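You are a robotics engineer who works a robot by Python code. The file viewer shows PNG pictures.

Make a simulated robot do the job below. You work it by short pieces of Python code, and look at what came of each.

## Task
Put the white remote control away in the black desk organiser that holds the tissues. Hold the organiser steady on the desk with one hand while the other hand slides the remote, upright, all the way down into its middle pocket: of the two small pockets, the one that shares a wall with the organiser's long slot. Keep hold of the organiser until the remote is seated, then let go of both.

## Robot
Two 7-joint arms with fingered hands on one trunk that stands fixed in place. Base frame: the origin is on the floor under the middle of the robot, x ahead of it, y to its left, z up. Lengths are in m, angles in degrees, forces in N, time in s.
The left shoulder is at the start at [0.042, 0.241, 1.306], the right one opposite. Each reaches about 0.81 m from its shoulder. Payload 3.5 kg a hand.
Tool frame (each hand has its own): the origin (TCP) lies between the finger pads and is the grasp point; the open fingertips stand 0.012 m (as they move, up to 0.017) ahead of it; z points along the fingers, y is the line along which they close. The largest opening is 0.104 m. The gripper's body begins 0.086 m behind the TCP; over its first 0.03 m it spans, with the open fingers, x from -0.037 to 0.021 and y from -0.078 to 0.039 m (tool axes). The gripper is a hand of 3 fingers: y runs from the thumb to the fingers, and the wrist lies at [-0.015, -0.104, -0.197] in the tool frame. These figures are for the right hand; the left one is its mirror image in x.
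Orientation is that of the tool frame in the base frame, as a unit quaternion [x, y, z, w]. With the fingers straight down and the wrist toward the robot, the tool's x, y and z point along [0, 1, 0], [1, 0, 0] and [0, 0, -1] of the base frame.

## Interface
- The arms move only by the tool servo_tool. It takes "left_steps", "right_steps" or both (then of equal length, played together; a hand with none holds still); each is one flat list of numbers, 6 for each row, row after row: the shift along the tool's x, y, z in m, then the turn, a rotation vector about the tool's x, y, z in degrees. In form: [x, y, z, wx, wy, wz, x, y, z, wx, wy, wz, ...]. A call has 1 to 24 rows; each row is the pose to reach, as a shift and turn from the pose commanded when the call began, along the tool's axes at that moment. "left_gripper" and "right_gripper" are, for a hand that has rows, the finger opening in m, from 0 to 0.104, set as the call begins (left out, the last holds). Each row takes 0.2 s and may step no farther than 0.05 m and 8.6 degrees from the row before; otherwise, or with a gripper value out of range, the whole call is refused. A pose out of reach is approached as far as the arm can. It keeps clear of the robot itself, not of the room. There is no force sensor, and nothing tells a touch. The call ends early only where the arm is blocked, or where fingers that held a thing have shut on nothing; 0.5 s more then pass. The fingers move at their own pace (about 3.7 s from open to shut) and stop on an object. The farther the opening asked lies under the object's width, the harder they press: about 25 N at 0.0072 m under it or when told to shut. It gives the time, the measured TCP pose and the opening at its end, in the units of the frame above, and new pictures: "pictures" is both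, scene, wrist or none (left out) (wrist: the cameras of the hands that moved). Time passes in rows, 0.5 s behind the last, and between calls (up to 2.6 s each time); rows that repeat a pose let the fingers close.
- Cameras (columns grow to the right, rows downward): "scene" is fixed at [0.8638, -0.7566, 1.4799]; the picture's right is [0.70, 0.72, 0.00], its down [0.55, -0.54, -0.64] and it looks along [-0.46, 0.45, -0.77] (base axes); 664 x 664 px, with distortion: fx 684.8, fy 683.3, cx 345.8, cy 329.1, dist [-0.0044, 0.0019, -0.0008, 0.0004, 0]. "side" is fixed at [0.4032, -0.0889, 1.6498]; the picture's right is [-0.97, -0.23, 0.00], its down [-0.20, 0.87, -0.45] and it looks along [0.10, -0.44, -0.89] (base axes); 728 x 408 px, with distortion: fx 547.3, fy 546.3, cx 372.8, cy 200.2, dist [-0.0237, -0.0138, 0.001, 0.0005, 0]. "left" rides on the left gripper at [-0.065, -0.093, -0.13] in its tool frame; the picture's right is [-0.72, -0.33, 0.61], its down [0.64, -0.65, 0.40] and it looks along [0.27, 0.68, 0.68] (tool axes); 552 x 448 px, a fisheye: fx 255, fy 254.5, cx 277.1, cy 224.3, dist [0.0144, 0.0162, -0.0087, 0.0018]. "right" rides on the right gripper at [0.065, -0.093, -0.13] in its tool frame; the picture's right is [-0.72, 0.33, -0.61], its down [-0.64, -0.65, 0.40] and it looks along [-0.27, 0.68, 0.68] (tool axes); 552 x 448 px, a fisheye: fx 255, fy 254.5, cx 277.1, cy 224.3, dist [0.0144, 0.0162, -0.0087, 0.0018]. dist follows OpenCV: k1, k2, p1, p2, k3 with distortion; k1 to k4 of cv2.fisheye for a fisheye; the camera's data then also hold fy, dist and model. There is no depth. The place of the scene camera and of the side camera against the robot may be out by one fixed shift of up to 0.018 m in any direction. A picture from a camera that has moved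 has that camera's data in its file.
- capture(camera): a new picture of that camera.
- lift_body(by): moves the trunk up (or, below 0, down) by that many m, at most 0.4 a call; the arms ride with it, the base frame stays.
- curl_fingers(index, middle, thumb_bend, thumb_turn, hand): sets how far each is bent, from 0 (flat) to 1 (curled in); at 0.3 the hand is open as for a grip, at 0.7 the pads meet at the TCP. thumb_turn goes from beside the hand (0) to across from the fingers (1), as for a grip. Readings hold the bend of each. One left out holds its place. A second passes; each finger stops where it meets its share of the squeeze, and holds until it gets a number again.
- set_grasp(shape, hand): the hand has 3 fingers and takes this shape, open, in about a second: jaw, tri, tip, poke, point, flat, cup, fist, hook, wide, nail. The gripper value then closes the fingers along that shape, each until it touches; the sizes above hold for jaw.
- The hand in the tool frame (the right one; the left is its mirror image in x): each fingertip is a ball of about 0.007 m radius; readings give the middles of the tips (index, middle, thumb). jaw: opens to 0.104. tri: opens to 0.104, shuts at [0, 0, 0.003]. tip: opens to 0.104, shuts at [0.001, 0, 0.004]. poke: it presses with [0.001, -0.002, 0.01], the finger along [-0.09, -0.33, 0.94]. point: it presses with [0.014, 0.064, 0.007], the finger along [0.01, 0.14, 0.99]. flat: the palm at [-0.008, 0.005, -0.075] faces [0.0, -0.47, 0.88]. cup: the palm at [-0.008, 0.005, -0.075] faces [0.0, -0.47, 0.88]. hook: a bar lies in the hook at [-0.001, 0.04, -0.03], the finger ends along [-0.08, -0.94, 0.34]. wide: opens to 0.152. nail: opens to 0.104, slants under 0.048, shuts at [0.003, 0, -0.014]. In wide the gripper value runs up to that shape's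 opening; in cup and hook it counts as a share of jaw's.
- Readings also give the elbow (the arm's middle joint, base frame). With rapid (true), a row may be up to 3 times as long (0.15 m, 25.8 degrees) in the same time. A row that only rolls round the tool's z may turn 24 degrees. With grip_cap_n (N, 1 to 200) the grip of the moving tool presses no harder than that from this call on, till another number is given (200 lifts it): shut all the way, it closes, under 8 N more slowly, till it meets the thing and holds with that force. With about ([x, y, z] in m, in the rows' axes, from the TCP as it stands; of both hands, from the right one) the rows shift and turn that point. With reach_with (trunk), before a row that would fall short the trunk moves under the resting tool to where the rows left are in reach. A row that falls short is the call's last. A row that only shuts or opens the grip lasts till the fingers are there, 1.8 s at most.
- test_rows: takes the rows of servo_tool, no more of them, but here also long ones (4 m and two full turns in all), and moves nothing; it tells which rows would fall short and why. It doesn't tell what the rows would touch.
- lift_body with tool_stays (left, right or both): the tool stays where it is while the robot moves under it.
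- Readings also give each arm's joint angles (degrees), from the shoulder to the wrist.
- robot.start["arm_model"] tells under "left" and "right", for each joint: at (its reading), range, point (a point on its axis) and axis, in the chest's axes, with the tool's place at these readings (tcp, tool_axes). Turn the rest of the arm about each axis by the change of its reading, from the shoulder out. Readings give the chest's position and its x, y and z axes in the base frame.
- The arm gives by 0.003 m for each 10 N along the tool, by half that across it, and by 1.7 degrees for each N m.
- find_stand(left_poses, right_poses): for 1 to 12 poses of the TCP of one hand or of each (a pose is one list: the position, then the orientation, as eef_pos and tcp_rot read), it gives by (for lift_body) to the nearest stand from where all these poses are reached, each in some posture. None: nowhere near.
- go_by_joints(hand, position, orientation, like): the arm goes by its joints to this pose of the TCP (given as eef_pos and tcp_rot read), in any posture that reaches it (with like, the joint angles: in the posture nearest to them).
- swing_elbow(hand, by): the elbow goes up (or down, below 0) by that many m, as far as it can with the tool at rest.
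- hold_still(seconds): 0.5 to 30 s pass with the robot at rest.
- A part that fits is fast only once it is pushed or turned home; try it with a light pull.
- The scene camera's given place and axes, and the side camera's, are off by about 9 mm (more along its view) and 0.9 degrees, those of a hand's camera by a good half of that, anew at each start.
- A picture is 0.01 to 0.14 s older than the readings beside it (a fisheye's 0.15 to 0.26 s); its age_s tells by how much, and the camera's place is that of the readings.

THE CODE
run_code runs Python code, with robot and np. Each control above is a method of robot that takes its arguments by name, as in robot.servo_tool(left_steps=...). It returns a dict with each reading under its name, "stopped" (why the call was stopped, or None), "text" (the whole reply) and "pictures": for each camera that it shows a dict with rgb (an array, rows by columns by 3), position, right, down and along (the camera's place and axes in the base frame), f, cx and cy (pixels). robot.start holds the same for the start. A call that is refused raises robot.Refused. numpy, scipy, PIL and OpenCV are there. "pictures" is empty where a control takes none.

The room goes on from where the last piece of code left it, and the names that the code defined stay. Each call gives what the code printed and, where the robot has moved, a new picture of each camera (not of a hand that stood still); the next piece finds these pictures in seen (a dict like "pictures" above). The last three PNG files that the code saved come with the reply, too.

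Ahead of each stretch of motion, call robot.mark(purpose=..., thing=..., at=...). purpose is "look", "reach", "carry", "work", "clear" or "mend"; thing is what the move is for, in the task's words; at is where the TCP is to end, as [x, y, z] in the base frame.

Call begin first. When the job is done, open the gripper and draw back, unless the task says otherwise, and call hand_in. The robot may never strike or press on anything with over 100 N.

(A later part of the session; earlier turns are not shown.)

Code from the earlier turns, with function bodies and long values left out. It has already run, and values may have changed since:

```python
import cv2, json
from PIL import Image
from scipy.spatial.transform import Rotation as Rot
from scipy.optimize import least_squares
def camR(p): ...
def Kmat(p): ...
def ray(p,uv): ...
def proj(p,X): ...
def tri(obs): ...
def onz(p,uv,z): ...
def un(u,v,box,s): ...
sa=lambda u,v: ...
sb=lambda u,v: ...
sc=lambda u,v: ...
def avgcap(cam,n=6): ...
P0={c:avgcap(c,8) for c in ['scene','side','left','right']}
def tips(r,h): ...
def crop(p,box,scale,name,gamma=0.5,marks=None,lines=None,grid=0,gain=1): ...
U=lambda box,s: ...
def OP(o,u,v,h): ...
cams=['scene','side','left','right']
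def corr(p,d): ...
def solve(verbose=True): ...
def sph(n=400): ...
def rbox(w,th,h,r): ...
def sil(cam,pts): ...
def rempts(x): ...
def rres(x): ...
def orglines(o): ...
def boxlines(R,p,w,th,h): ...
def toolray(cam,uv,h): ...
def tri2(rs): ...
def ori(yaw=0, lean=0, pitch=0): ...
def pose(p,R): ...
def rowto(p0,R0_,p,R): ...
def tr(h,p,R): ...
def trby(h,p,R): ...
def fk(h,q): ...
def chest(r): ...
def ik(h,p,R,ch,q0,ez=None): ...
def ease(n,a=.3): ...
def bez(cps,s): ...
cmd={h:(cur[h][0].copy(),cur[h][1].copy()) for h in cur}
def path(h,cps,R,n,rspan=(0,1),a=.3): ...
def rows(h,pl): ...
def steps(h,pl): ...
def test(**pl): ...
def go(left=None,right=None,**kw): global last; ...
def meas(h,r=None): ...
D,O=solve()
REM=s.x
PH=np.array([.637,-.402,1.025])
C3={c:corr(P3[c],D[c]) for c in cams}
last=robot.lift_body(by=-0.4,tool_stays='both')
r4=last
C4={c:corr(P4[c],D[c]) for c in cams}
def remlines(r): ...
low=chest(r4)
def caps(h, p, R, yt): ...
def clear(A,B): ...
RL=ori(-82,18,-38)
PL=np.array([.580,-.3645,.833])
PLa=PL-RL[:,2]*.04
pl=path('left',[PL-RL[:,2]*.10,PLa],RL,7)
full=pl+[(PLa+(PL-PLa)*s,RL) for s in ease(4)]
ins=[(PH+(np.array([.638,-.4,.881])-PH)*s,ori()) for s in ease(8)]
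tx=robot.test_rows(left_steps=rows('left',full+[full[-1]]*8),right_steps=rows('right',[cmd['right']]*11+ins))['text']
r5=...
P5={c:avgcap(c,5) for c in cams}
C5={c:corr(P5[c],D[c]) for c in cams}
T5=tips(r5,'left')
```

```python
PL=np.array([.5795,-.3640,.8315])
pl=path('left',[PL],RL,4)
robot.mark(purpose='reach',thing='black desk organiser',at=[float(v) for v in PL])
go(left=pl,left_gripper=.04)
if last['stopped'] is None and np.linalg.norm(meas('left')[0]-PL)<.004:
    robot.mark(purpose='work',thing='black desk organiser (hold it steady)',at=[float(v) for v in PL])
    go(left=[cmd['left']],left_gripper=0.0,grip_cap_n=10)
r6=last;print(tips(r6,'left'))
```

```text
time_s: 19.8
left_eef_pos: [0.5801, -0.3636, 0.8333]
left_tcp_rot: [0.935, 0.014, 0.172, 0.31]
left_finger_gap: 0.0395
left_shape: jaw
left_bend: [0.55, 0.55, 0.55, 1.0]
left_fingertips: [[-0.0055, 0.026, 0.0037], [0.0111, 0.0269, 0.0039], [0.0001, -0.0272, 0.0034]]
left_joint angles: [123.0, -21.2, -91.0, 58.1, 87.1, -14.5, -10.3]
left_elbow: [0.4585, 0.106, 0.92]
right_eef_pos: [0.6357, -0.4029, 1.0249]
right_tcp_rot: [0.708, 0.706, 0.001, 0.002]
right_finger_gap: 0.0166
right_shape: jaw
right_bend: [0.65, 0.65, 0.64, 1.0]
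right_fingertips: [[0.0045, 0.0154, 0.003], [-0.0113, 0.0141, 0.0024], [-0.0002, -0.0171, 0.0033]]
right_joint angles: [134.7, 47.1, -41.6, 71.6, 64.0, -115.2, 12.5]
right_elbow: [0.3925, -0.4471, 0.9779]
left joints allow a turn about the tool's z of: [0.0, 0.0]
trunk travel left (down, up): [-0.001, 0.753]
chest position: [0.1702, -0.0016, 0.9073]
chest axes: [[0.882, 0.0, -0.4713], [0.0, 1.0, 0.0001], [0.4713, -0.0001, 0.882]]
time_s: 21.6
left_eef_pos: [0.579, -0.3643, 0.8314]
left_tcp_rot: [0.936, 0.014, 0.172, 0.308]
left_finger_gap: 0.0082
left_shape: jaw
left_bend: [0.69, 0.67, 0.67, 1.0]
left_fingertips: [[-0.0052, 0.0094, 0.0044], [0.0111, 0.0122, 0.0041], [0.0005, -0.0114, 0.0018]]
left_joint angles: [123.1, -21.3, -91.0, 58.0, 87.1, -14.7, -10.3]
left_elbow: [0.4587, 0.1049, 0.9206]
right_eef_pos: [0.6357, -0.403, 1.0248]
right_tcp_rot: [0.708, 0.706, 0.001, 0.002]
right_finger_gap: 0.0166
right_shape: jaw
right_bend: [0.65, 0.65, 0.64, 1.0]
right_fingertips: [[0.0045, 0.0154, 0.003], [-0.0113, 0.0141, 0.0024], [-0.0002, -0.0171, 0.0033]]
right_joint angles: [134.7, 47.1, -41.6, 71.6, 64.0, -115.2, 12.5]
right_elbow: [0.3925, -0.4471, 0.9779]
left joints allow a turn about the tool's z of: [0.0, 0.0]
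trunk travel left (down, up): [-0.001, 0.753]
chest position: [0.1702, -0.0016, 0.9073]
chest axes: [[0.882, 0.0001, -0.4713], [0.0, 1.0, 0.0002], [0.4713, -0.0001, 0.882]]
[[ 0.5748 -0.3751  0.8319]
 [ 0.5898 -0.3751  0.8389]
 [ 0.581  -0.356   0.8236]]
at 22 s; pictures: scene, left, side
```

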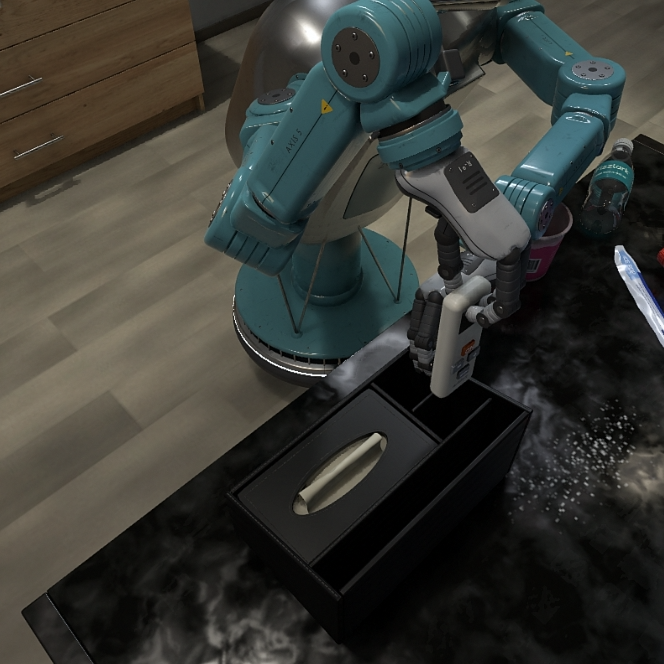

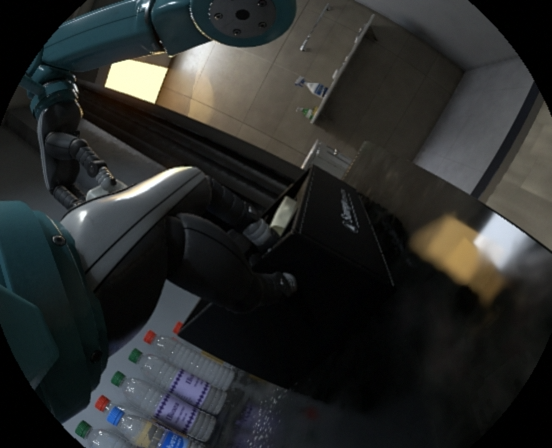

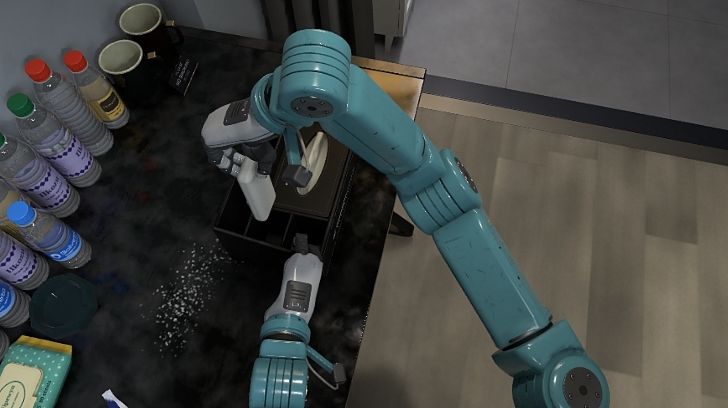

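```python
from scipy.ndimage import map_coordinates
P6={c:avgcap(c,6) for c in cams};C6={c:corr(P6[c],D[c]) for c in cams}
def rp(x,dims): return rbox(*dims)@(Rot.from_rotvec(x[3:6]).as_matrix()@Rot.from_euler('z',90,degrees=True).as_matrix()).T+x[:3]
def findedges(cam,pts,excl,rng=3.5,thr=12):
    h=sil(cam,pts)[:,0].astype(float);h=np.vstack([h,h[:1]]);d=np.concatenate([[0],np.cumsum(np.linalg.norm(np.diff(h,axis=0),axis=1))])
    f=lambda s:np.stack([np.interp(s%d[-1],d,h[:,i]) for i in(0,1)],-1);g=cam['rgb'].mean(2);c=h.mean(0);out=[]
    for s in np.arange(0,d[-1],2.5):
        p=f(s);tg=f(s+1)-f(s-1);n=np.array([tg[1],-tg[0]]);n/=np.linalg.norm(n)
        if n@(p-c)<0:n=-n
        if any(b[0]<p[0]<b[2] and b[1]<p[1]<b[3] for b in excl):continue
        k=np.arange(-rng-1,rng+1.01,.1);q=p+k[:,None]*n;v=map_coordinates(g,[q[:,1],q[:,0]],order=1)
        gr=v[:-20]-v[20:];i=gr.argmax()
        if gr[i]>thr and 0<i<len(gr)-1:out.append(q[i+10])
    return out
def fitrem(C,x0,excl,dims=None,free=False,show=True):
    dims=np.array(REM[3:7] if dims is None else dims);x=np.concatenate([x0,dims]) if free else np.array(x0,float)
    G=lambda x:rp(x,x[6:] if free else dims)
    for it in range(3):
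        E={c:findedges(C[c],G(x),excl[c],4 if it==0 else 2.5) for c in excl}
        def f(x):
            p=G(x);r=[]
            for c,e in E.items():
                h=sil(C[c],p);r+=[cv2.pointPolygonTest(h,(float(q[0]),float(q[1])),True)*(.4 if c=='right' else 1) for q in e]
            return np.array(r)
        st=[1e-4]*3+[3e-3]*3+[1e-4]*4
        s=least_squares(f,x,jac=lambda x:np.array([(f(x+np.eye(len(x))[i]*st[i])-f(x-np.eye(len(x))[i]*st[i]))/2/st[i] for i in range(len(x))]).T,loss='cauchy',f_scale=.5,x_scale=st[:len(x)]);x=s.x
    R=Rot.from_rotvec(x[3:6]).as_matrix();H=(x[6:] if free else dims)[2]
    print('bottom',x[:3],'top',x[:3]+R[:,2]*H,'rot',np.degrees(x[3:6]),x[6:],'med',np.median(abs(s.fun)))
    if show:
        ims=[]
        for c in E:
            h=sil(C[c],G(x))[:,0];m=h.mean(0).astype(int);box=(m[0]-70,m[1]-80,m[0]+70,m[1]+80)
            im=crop(C[c],box,3,None,.55,None,orglines(O));cv2.polylines(im,[((h-box[:2]+.5)*3-.5).round().astype(np.int32)],True,(0,0,255),1)
            for q in E[c]:cv2.circle(im,tuple(int(v) for v in((q-box[:2]+.5)*3-.5).round()),1,(255,0,0),-1)
            ims.append(im)
        Image.fromarray(np.hstack(ims)).save('fit.png')
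    return x
ex={'scene':[(440,260,466,296),(478,290,530,335)],'side':[(200,100,290,178)],'right':[(272,200,400,400)]}
X3=fitrem(C3,[.637,-.404,.899,0,0,0],ex,free=True,show=False)
DIM=X3[6:]
for C in(C4,C5,C6): X6=fitrem(C,[.638,-.406,.899,0,0,0],ex,DIM)
print(meas('right')[0])
```

```text
bottom [ 0.6353 -0.4038  0.8975] top [ 0.6367 -0.4033  1.0363] rot [-0.2177  0.5546 -1.3412] [0.0526 0.0223 0.1388 0.0109] med 0.20079360194982718
bottom [ 0.639  -0.407   0.8983] top [ 0.6358 -0.4046  1.0371] rot [-1.0065 -1.3009 -1.2446] [] med 0.3389996150122519
bottom [ 0.6384 -0.4075  0.899 ] top [ 0.6354 -0.4045  1.0378] rot [-1.1924 -1.2631 -2.0387] [] med 0.21052294232730312
bottom [ 0.6388 -0.4085  0.8984] top [ 0.6358 -0.4051  1.0371] rot [-1.3746 -1.2224 -1.2198] [] med 0.2823000662625217
[ 0.6357 -0.403   1.0248]
at 22 s; pictures: fit.png
```

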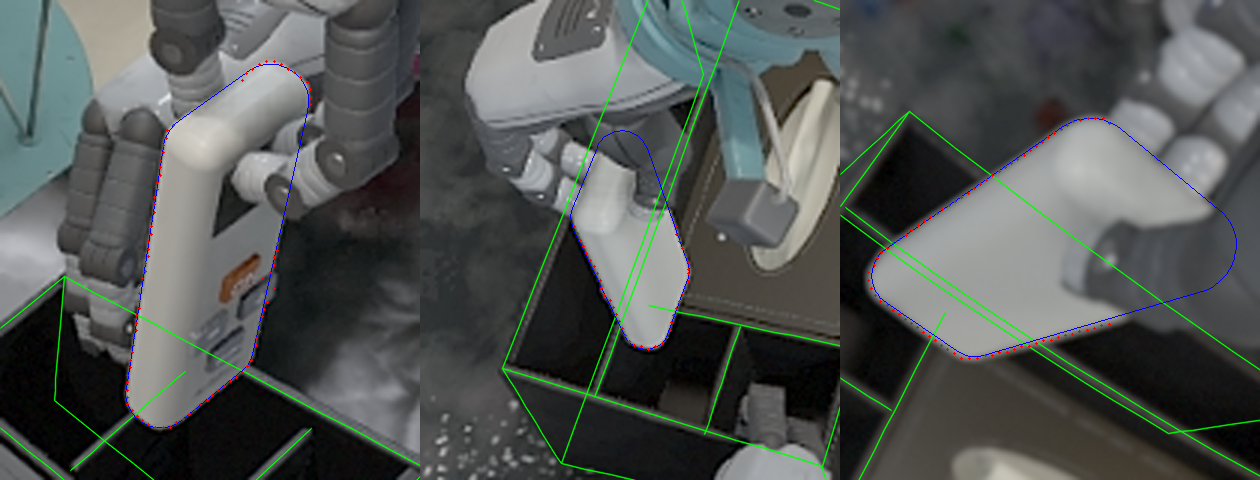

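```python
def cmd_for(X,bot,yaw=0.2):
    dR=Rot.from_euler('z',yaw,degrees=True).as_matrix()@Rot.from_rotvec(X[3:6]).as_matrix().T
    p,R=cmd['right'];return np.array(bot)+dR@(p-X[:3]),dR@R
pI,RI=cmd_for(X6,[.6375,-.4002,.772])
print(pI)
pr=path('right',[[pI[0],pI[1],1.02]]*3+[[pI[0],pI[1],.98],pI],RI,11,rspan=(0,.18))
p0,R0c=cmd['right'];bl=R0c.T@(X6[:3]-p0)
for p,R in pr: print(p+R@bl)
tx=robot.test_rows(right_steps=rows('right',pr))['text'];print(tx)
if tx.startswith('every'):
    robot.mark(purpose='carry',thing='white remote control (down into the middle pocket)',at=[float(pI[0]),float(pI[1]),.883])
    go(right=pr);r7=last
```

```text
[ 0.6383 -0.3968  0.8987]
[ 0.639  -0.4052  0.8956]
[ 0.6385 -0.4017  0.8863]
[ 0.6375 -0.4002  0.8727]
[ 0.6375 -0.4002  0.858 ]
[ 0.6375 -0.4002  0.8433]
[ 0.6375 -0.4002  0.8287]
[ 0.6375 -0.4002  0.814 ]
[ 0.6375 -0.4002  0.7993]
[ 0.6375 -0.4002  0.7857]
[ 0.6375 -0.4002  0.776 ]
[ 0.6375 -0.4002  0.772 ]
every row is in reach
right fingertips at the last pose, as now bent (base frame): [[0.653, -0.392, 0.895], [0.652, -0.408, 0.895], [0.622, -0.398, 0.896]]
time_s: 24.2
left_eef_pos: [0.5793, -0.3642, 0.8315]
left_tcp_rot: [0.936, 0.014, 0.173, 0.307]
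left_finger_gap: 0.0087
left_shape: jaw
left_bend: [0.7, 0.67, 0.67, 1.0]
left_fingertips: [[-0.0055, 0.0089, 0.0031], [0.011, 0.011, 0.0041], [0.0005, -0.0114, 0.0018]]
left_joint angles: [123.2, -21.3, -91.0, 58.1, 87.1, -14.7, -10.2]
left_elbow: [0.4587, 0.1049, 0.9206]
right_eef_pos: [0.6386, -0.3961, 0.8997]
right_tcp_rot: [0.699, 0.715, 0.003, -0.016]
right_finger_gap: 0.0165
right_shape: jaw
right_bend: [0.65, 0.65, 0.64, 1.0]
right_fingertips: [[0.0045, 0.0154, 0.003], [-0.0113, 0.0141, 0.0024], [-0.0002, -0.0171, 0.0033]]
right_joint angles: [119.6, 64.2, -51.7, 93.0, 77.9, -96.2, 23.1]
right_elbow: [0.3406, -0.5023, 0.9174]
right joints allow a turn about the tool's z of: [120.0, -80.0]
trunk travel left (down, up): [-0.001, 0.753]
chest position: [0.1704, 0.0001, 0.9063]
chest axes: [[0.8815, 0.0001, -0.4721], [0.0, 1.0, 0.0002], [0.4721, -0.0002, 0.8815]]
at 24 s; pictures: scene, right, side
```

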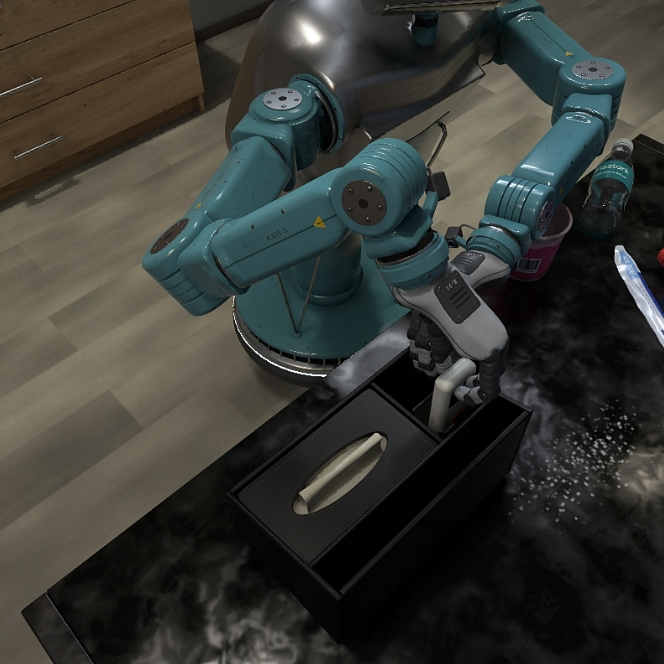

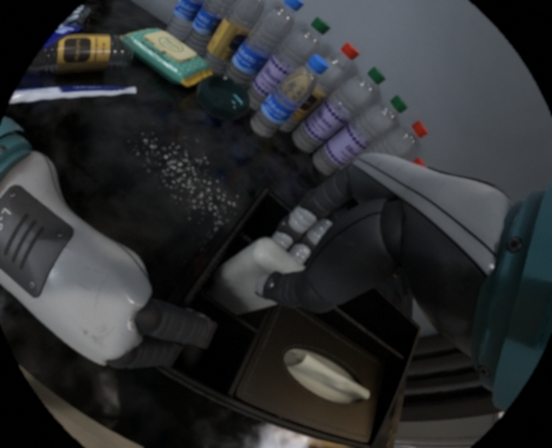

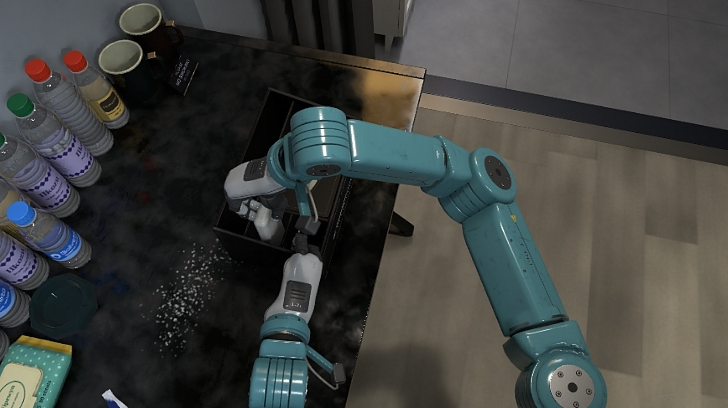

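```python
P7={c:avgcap(c,6) for c in cams};C7={c:corr(P7[c],D[c]) for c in cams}
pS=np.array([pI[0],pI[1]-.0005,.8808])
robot.mark(purpose='work',thing='white remote control (seat it in the middle pocket)',at=[float(v) for v in pS])
go(right=path('right',[pS],RI,4));r8=last
P8={c:avgcap(c,6) for c in cams};C8={c:corr(P8[c],D[c]) for c in cams}
p6,R6=meas('right',r6)
inR=R6.T@Rot.from_rotvec(X6[3:6]).as_matrix()@Rot.from_euler('z',90,degrees=True).as_matrix();inp=R6.T@(X6[:3]-p6)
def remlines(r):
    p,R=meas('right',r);return boxlines(R@inR,p+R@inp,*DIM[:3])
for nm,c,box,s_ in [('a.png','right',(180,200,330,350),4),('b.png','scene',(410,330,510,450),6),('c.png','side',(215,170,315,270),6)]:
    ims=[crop(C[c],box,s_,None,.55,tips(r,'right'),remlines(r),gain=1.3) for C,r in((C7,r7),(C8,r8))]
    Image.fromarray(np.hstack(ims)).save(nm)
```

```text
time_s: 25.3
left_eef_pos: [0.5791, -0.3641, 0.8318]
left_tcp_rot: [0.936, 0.013, 0.172, 0.308]
left_finger_gap: 0.0074
left_shape: jaw
left_bend: [0.69, 0.67, 0.67, 1.0]
left_fingertips: [[-0.0055, 0.0089, 0.0031], [0.011, 0.011, 0.0041], [0.0003, -0.0109, 0.0028]]
left_joint angles: [123.2, -21.3, -91.0, 58.0, 87.1, -14.7, -10.3]
left_elbow: [0.4587, 0.1049, 0.9206]
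right_eef_pos: [0.6395, -0.3969, 0.8835]
right_tcp_rot: [0.699, 0.715, 0.005, -0.014]
right_finger_gap: 0.0164
right_shape: jaw
right_bend: [0.65, 0.66, 0.64, 1.0]
right_fingertips: [[0.0045, 0.0154, 0.003], [-0.0113, 0.0141, 0.0024], [-0.0002, -0.0171, 0.0033]]
right_joint angles: [116.8, 65.8, -51.6, 95.0, 77.8, -93.7, 23.7]
right_elbow: [0.3323, -0.5038, 0.9112]
right joints allow a turn about the tool's z of: [120.0, -80.0]
trunk travel left (down, up): [-0.001, 0.753]
chest position: [0.17, 0.0003, 0.9065]
chest axes: [[0.8818, 0.0, -0.4716], [0.0, 1.0, 0.0], [0.4716, 0.0, 0.8818]]
at 25 s; pictures: scene, right, side, a.png, b.png, c.png
```

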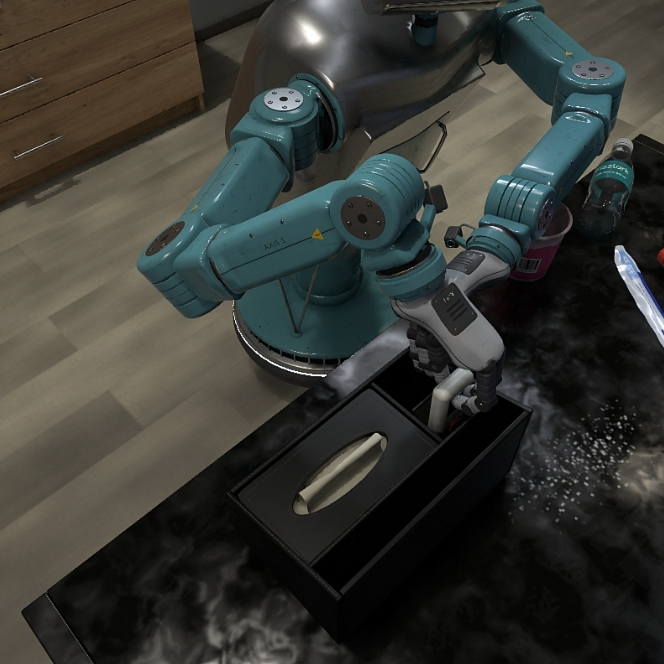

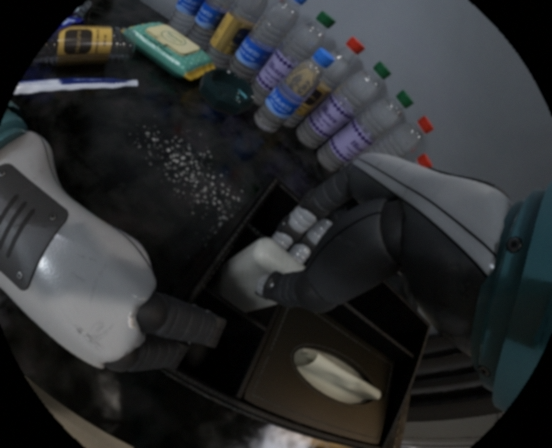

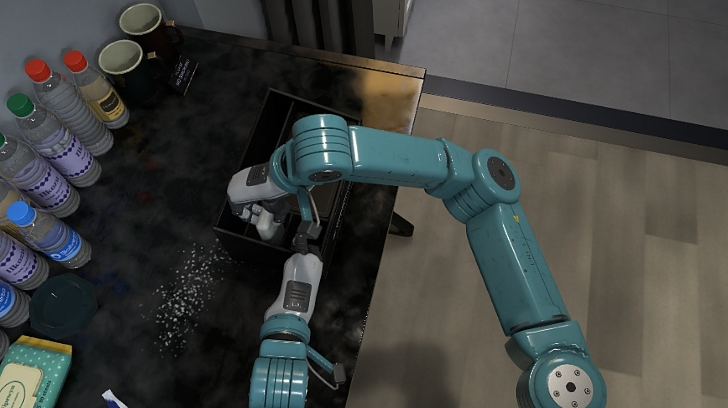

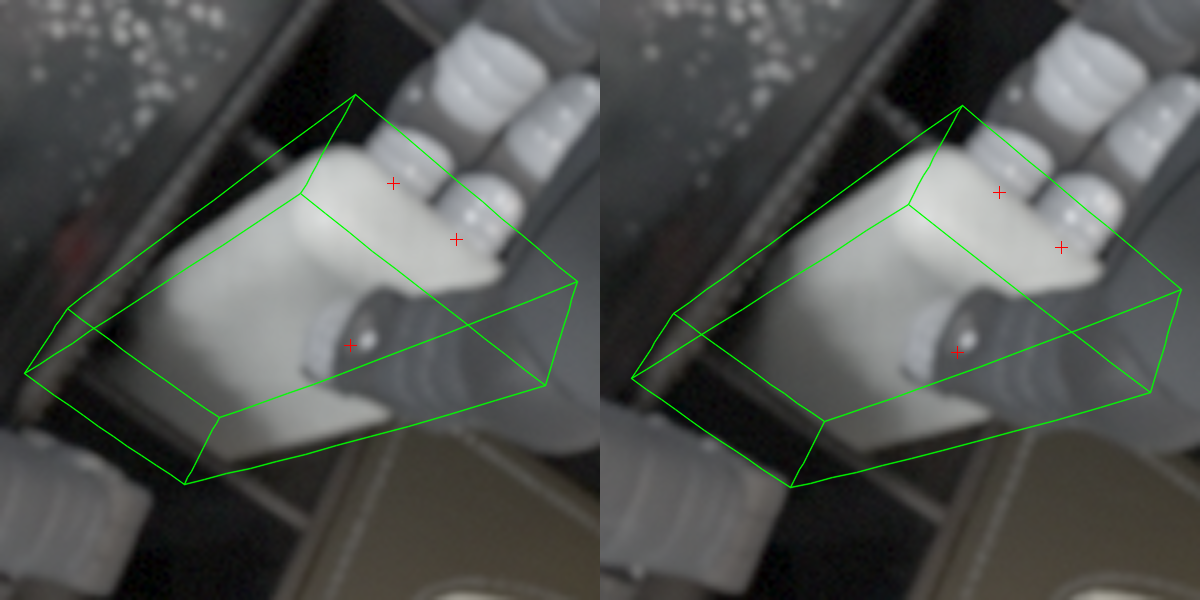

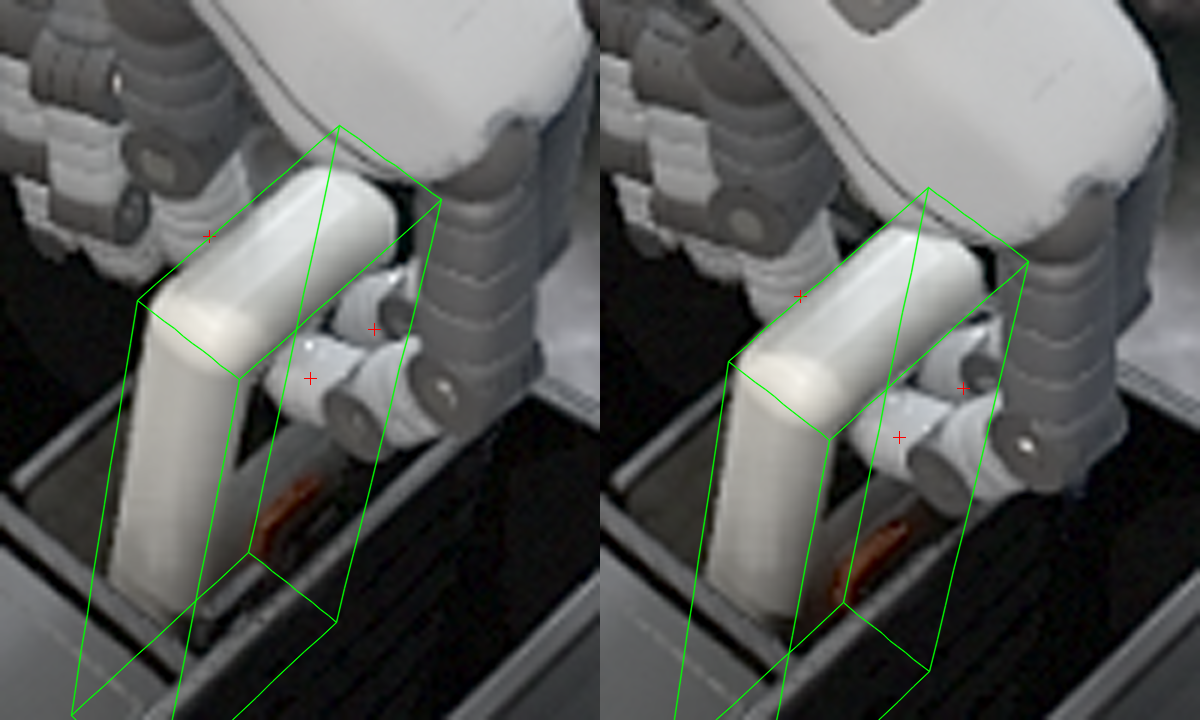

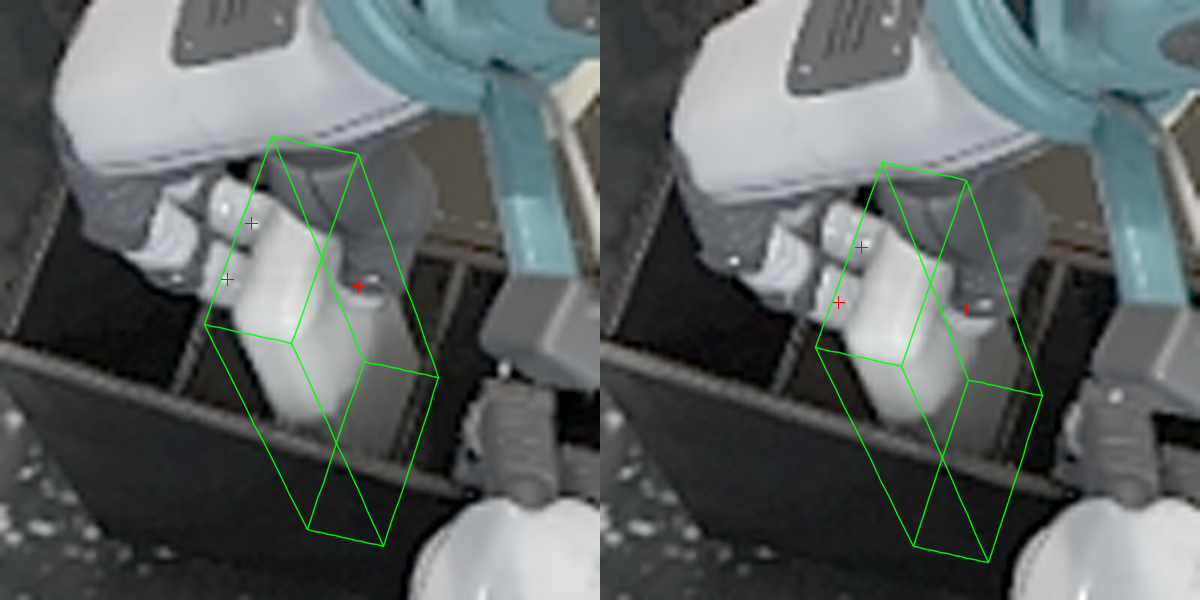

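```python
PRe=np.array([.61,-.46,.99]);PLe=np.array([.54,-.29,.95])
pr=path('right',[pS+[0,0,.05],pS+[0,0,.09],PRe],RI,12,a=.2)
pl=[cmd['left']]*5+path('left',[PL+[-.006,.014,.06],PLe],RL,7)
tx=robot.test_rows(left_steps=rows('left',pl),right_steps=rows('right',pr))['text'];print(tx)
print([round(clear(caps('left',*a,min(.032,.011+.003*(i+1))),caps('right',*b,.025))[0],3) for i,(a,b) in enumerate(zip(pl,pr))])
if tx.startswith('every'):
    robot.mark(purpose='clear',thing='white remote control',at=[float(v) for v in PRe])
    go(right=[cmd['right']],right_gripper=.035)
    if last['right_finger_gap']>.03:
        robot.mark(purpose='clear',thing='white remote control and black desk organiser',at=[float(v) for v in PRe])
        go(left=pl,right=pr,left_gripper=.05)
r9=last
```

```text
every row is in reach
left fingertips at the last pose, as now bent (base frame): [[0.534, -0.299, 0.952], [0.551, -0.299, 0.958], [0.542, -0.282, 0.942]]
right fingertips at the last pose, as now bent (base frame): [[0.624, -0.455, 0.987], [0.624, -0.471, 0.986], [0.593, -0.461, 0.987]]
[np.float64(0.019), np.float64(0.022), np.float64(0.026), np.float64(0.032), np.float64(0.04), np.float64(0.043), np.float64(0.045), np.float64(0.056), np.float64(0.073), np.float64(0.094), np.float64(0.113), np.float64(0.115)]
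time_s: 26.7
left_eef_pos: [0.5792, -0.3642, 0.8317]
left_tcp_rot: [0.935, 0.015, 0.173, 0.308]
left_finger_gap: 0.0075
left_shape: jaw
left_bend: [0.7, 0.67, 0.67, 1.0]
left_fingertips: [[-0.0055, 0.0089, 0.0031], [0.011, 0.011, 0.0041], [0.0003, -0.0109, 0.0028]]
left_joint angles: [123.3, -21.3, -91.0, 58.1, 87.1, -14.7, -10.2]
left_elbow: [0.4587, 0.1049, 0.9206]
right_eef_pos: [0.6385, -0.398, 0.8808]
right_tcp_rot: [0.699, 0.715, 0.004, -0.015]
right_finger_gap: 0.0333
right_shape: jaw
right_bend: [0.57, 0.57, 0.57, 1.0]
right_fingertips: [[0.006, 0.0234, 0.0041], [-0.0116, 0.0237, 0.0042], [0.0002, -0.0259, 0.0029]]
right_joint angles: [116.6, 65.9, -51.7, 95.1, 77.8, -93.6, 23.7]
right_elbow: [0.3331, -0.5075, 0.9116]
right joints allow a turn about the tool's z of: [120.0, -80.0]
trunk travel left (down, up): [-0.001, 0.753]
chest position: [0.1703, 0.0002, 0.9063]
chest axes: [[0.8816, 0.0001, -0.4721], [0.0, 1.0, 0.0001], [0.4721, -0.0001, 0.8816]]
time_s: 29.6
left_eef_pos: [0.5405, -0.2884, 0.9512]
left_tcp_rot: [0.935, 0.014, 0.173, 0.309]
left_finger_gap: 0.0496
left_shape: jaw
left_bend: [0.51, 0.51, 0.51, 1.0]
left_fingertips: [[-0.0063, 0.0316, 0.0045], [0.0106, 0.0323, 0.0039], [-0.0001, -0.0324, 0.0031]]
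left_joint angles: [138.6, -4.8, -85.3, 82.3, 79.5, -22.8, 12.5]
left_elbow: [0.4647, 0.1865, 1.0074]
right_eef_pos: [0.6079, -0.4601, 0.9894]
right_tcp_rot: [0.699, 0.715, 0.004, -0.015]
right_finger_gap: 0.0334
right_shape: jaw
right_bend: [0.57, 0.57, 0.57, 1.0]
right_fingertips: [[0.006, 0.0234, 0.0041], [-0.0116, 0.0237, 0.0042], [0.0002, -0.0259, 0.0029]]
right_joint angles: [134.9, 60.7, -50.5, 74.6, 76.5, -108.6, 8.6]
right_elbow: [0.34, -0.4905, 0.9656]
left joints allow a turn about the tool's z of: [0.0, 0.0]
right joints allow a turn about the tool's z of: [70.0, -50.0]
trunk travel left (down, up): [-0.001, 0.753]
chest position: [0.1684, -0.0004, 0.9094]
chest axes: [[0.8827, 0.0, -0.4699], [0.0, 1.0, 0.0001], [0.4699, -0.0001, 0.8827]]
at 30 s; pictures: scene, right, left, side
```

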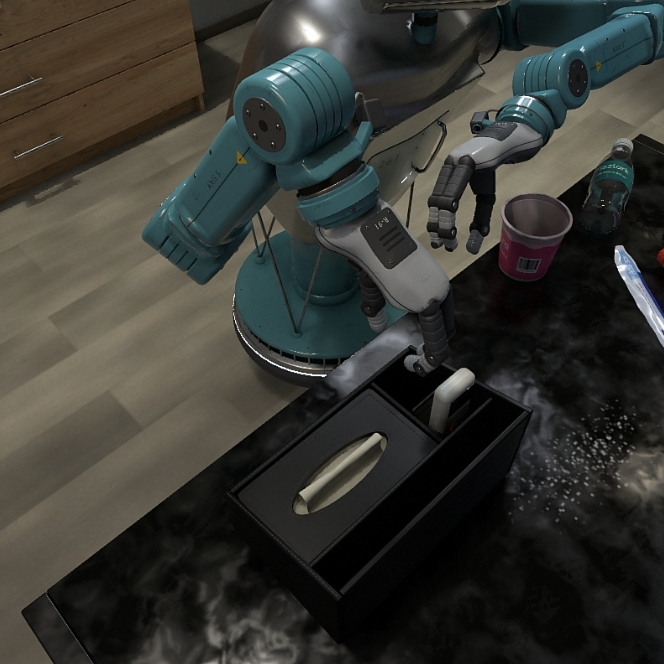

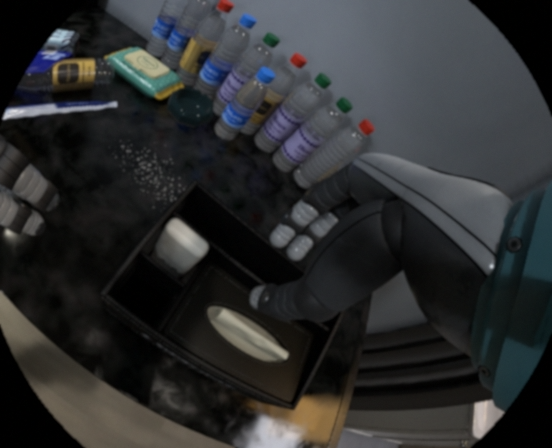

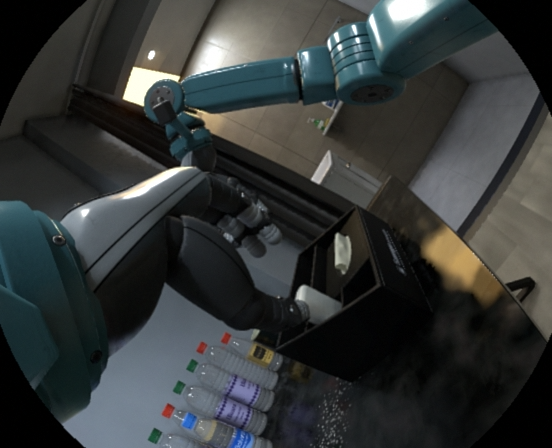

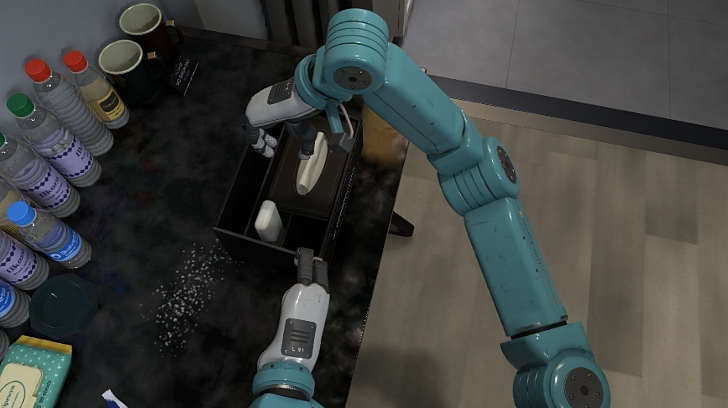

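```python
P9={c:avgcap(c,6) for c in cams};C9={c:corr(P9[c],D[c]) for c in cams}
ex9={'scene':[(400,425,520,520),(452,392,520,520),(400,350,450,378)],'side':[(200,236,330,300),(280,222,330,300)],'right':[(100,255,260,330),(100,200,158,330)]}
X9=fitrem(C9,[.6385,-.4002,.757,0,0,0],ex9,DIM)
print('foot above desk',X9[2]-O['zt'])
Image.fromarray(np.hstack([crop(P[ 'scene'],(200,130,664,664),1.3,None,.55) for P in(P0,P9)])).save('a.png')
g=lambda p,b:p['rgb'].mean(2)[b[1]:b[3],b[0]:b[2]].astype(np.float32)
for nm,c,b in[('organiser','scene',(280,420,400,530)),('cup','scene',(495,185,580,290)),('bottle','scene',(580,135,640,240))]:
    print(nm,cv2.phaseCorrelate(g(P0[c],b),g(P9[c],b)))
```

```text
bottom [ 0.6403 -0.4015  0.7581] top [ 0.6389 -0.3998  0.8969] rot [-0.7262 -0.5782  0.3294] [] med 0.1604625357791687
foot above desk 0.005631523826710394
organiser ((0.09994833578952012, -0.07651512346266998), 0.971091710196601)
cup ((0.060117353401814455, -0.21791012931916498), 0.8957812781196562)
bottle ((-0.04795454013419587, 0.1227502216794889), 1.039509446091122)
at 30 s; pictures: fit.png, a.png
```

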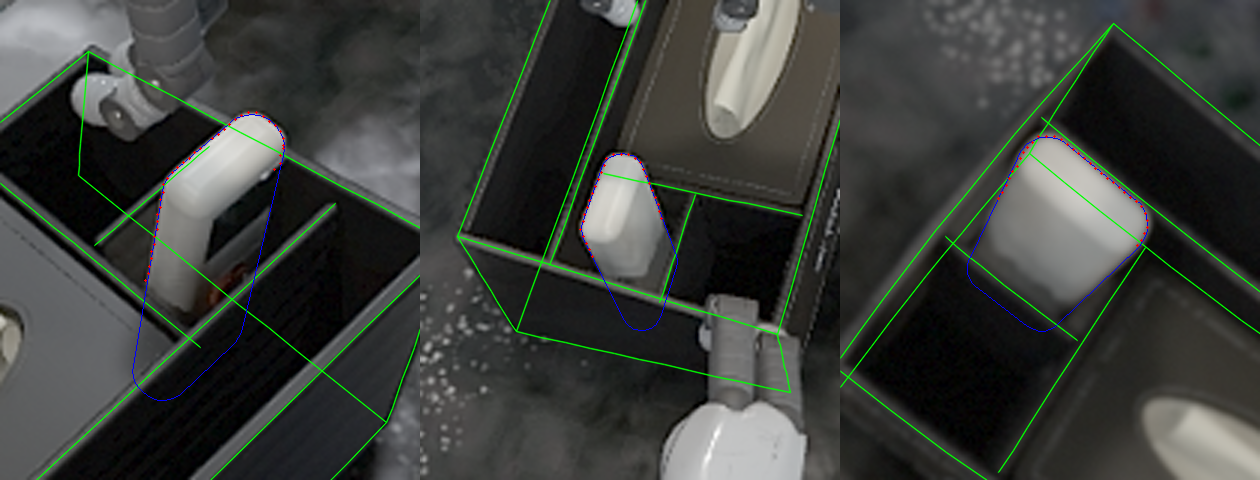

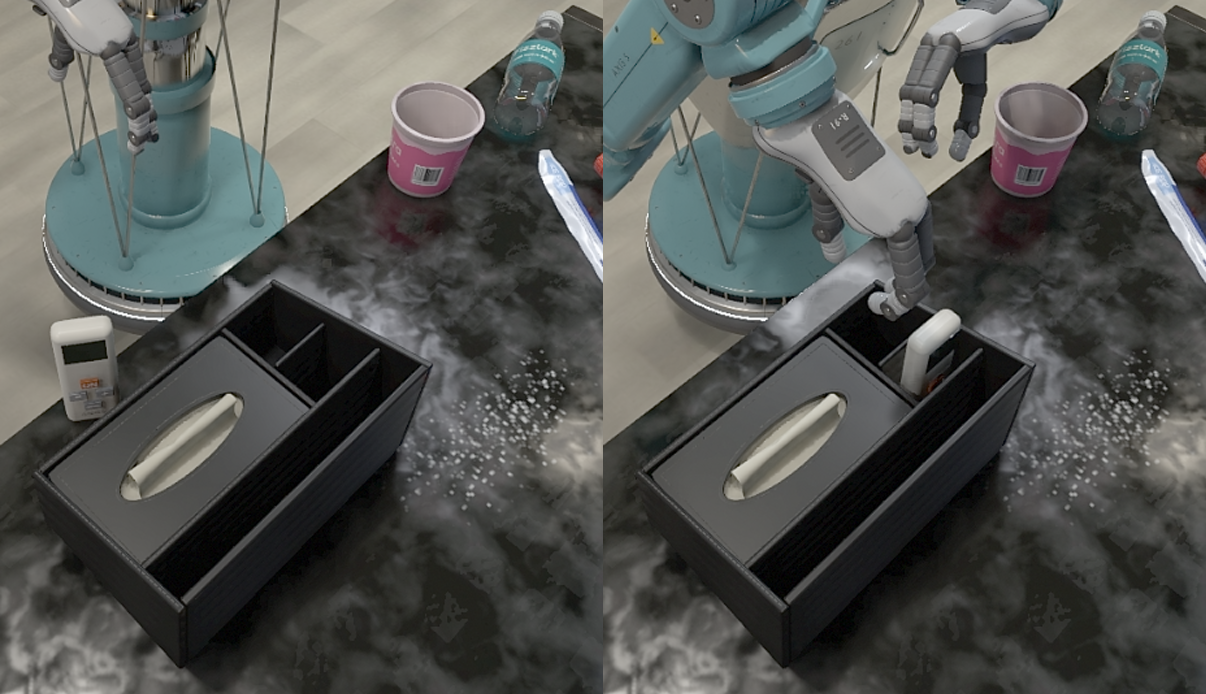

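Request:
hand_in()

```text
Handed in.
```

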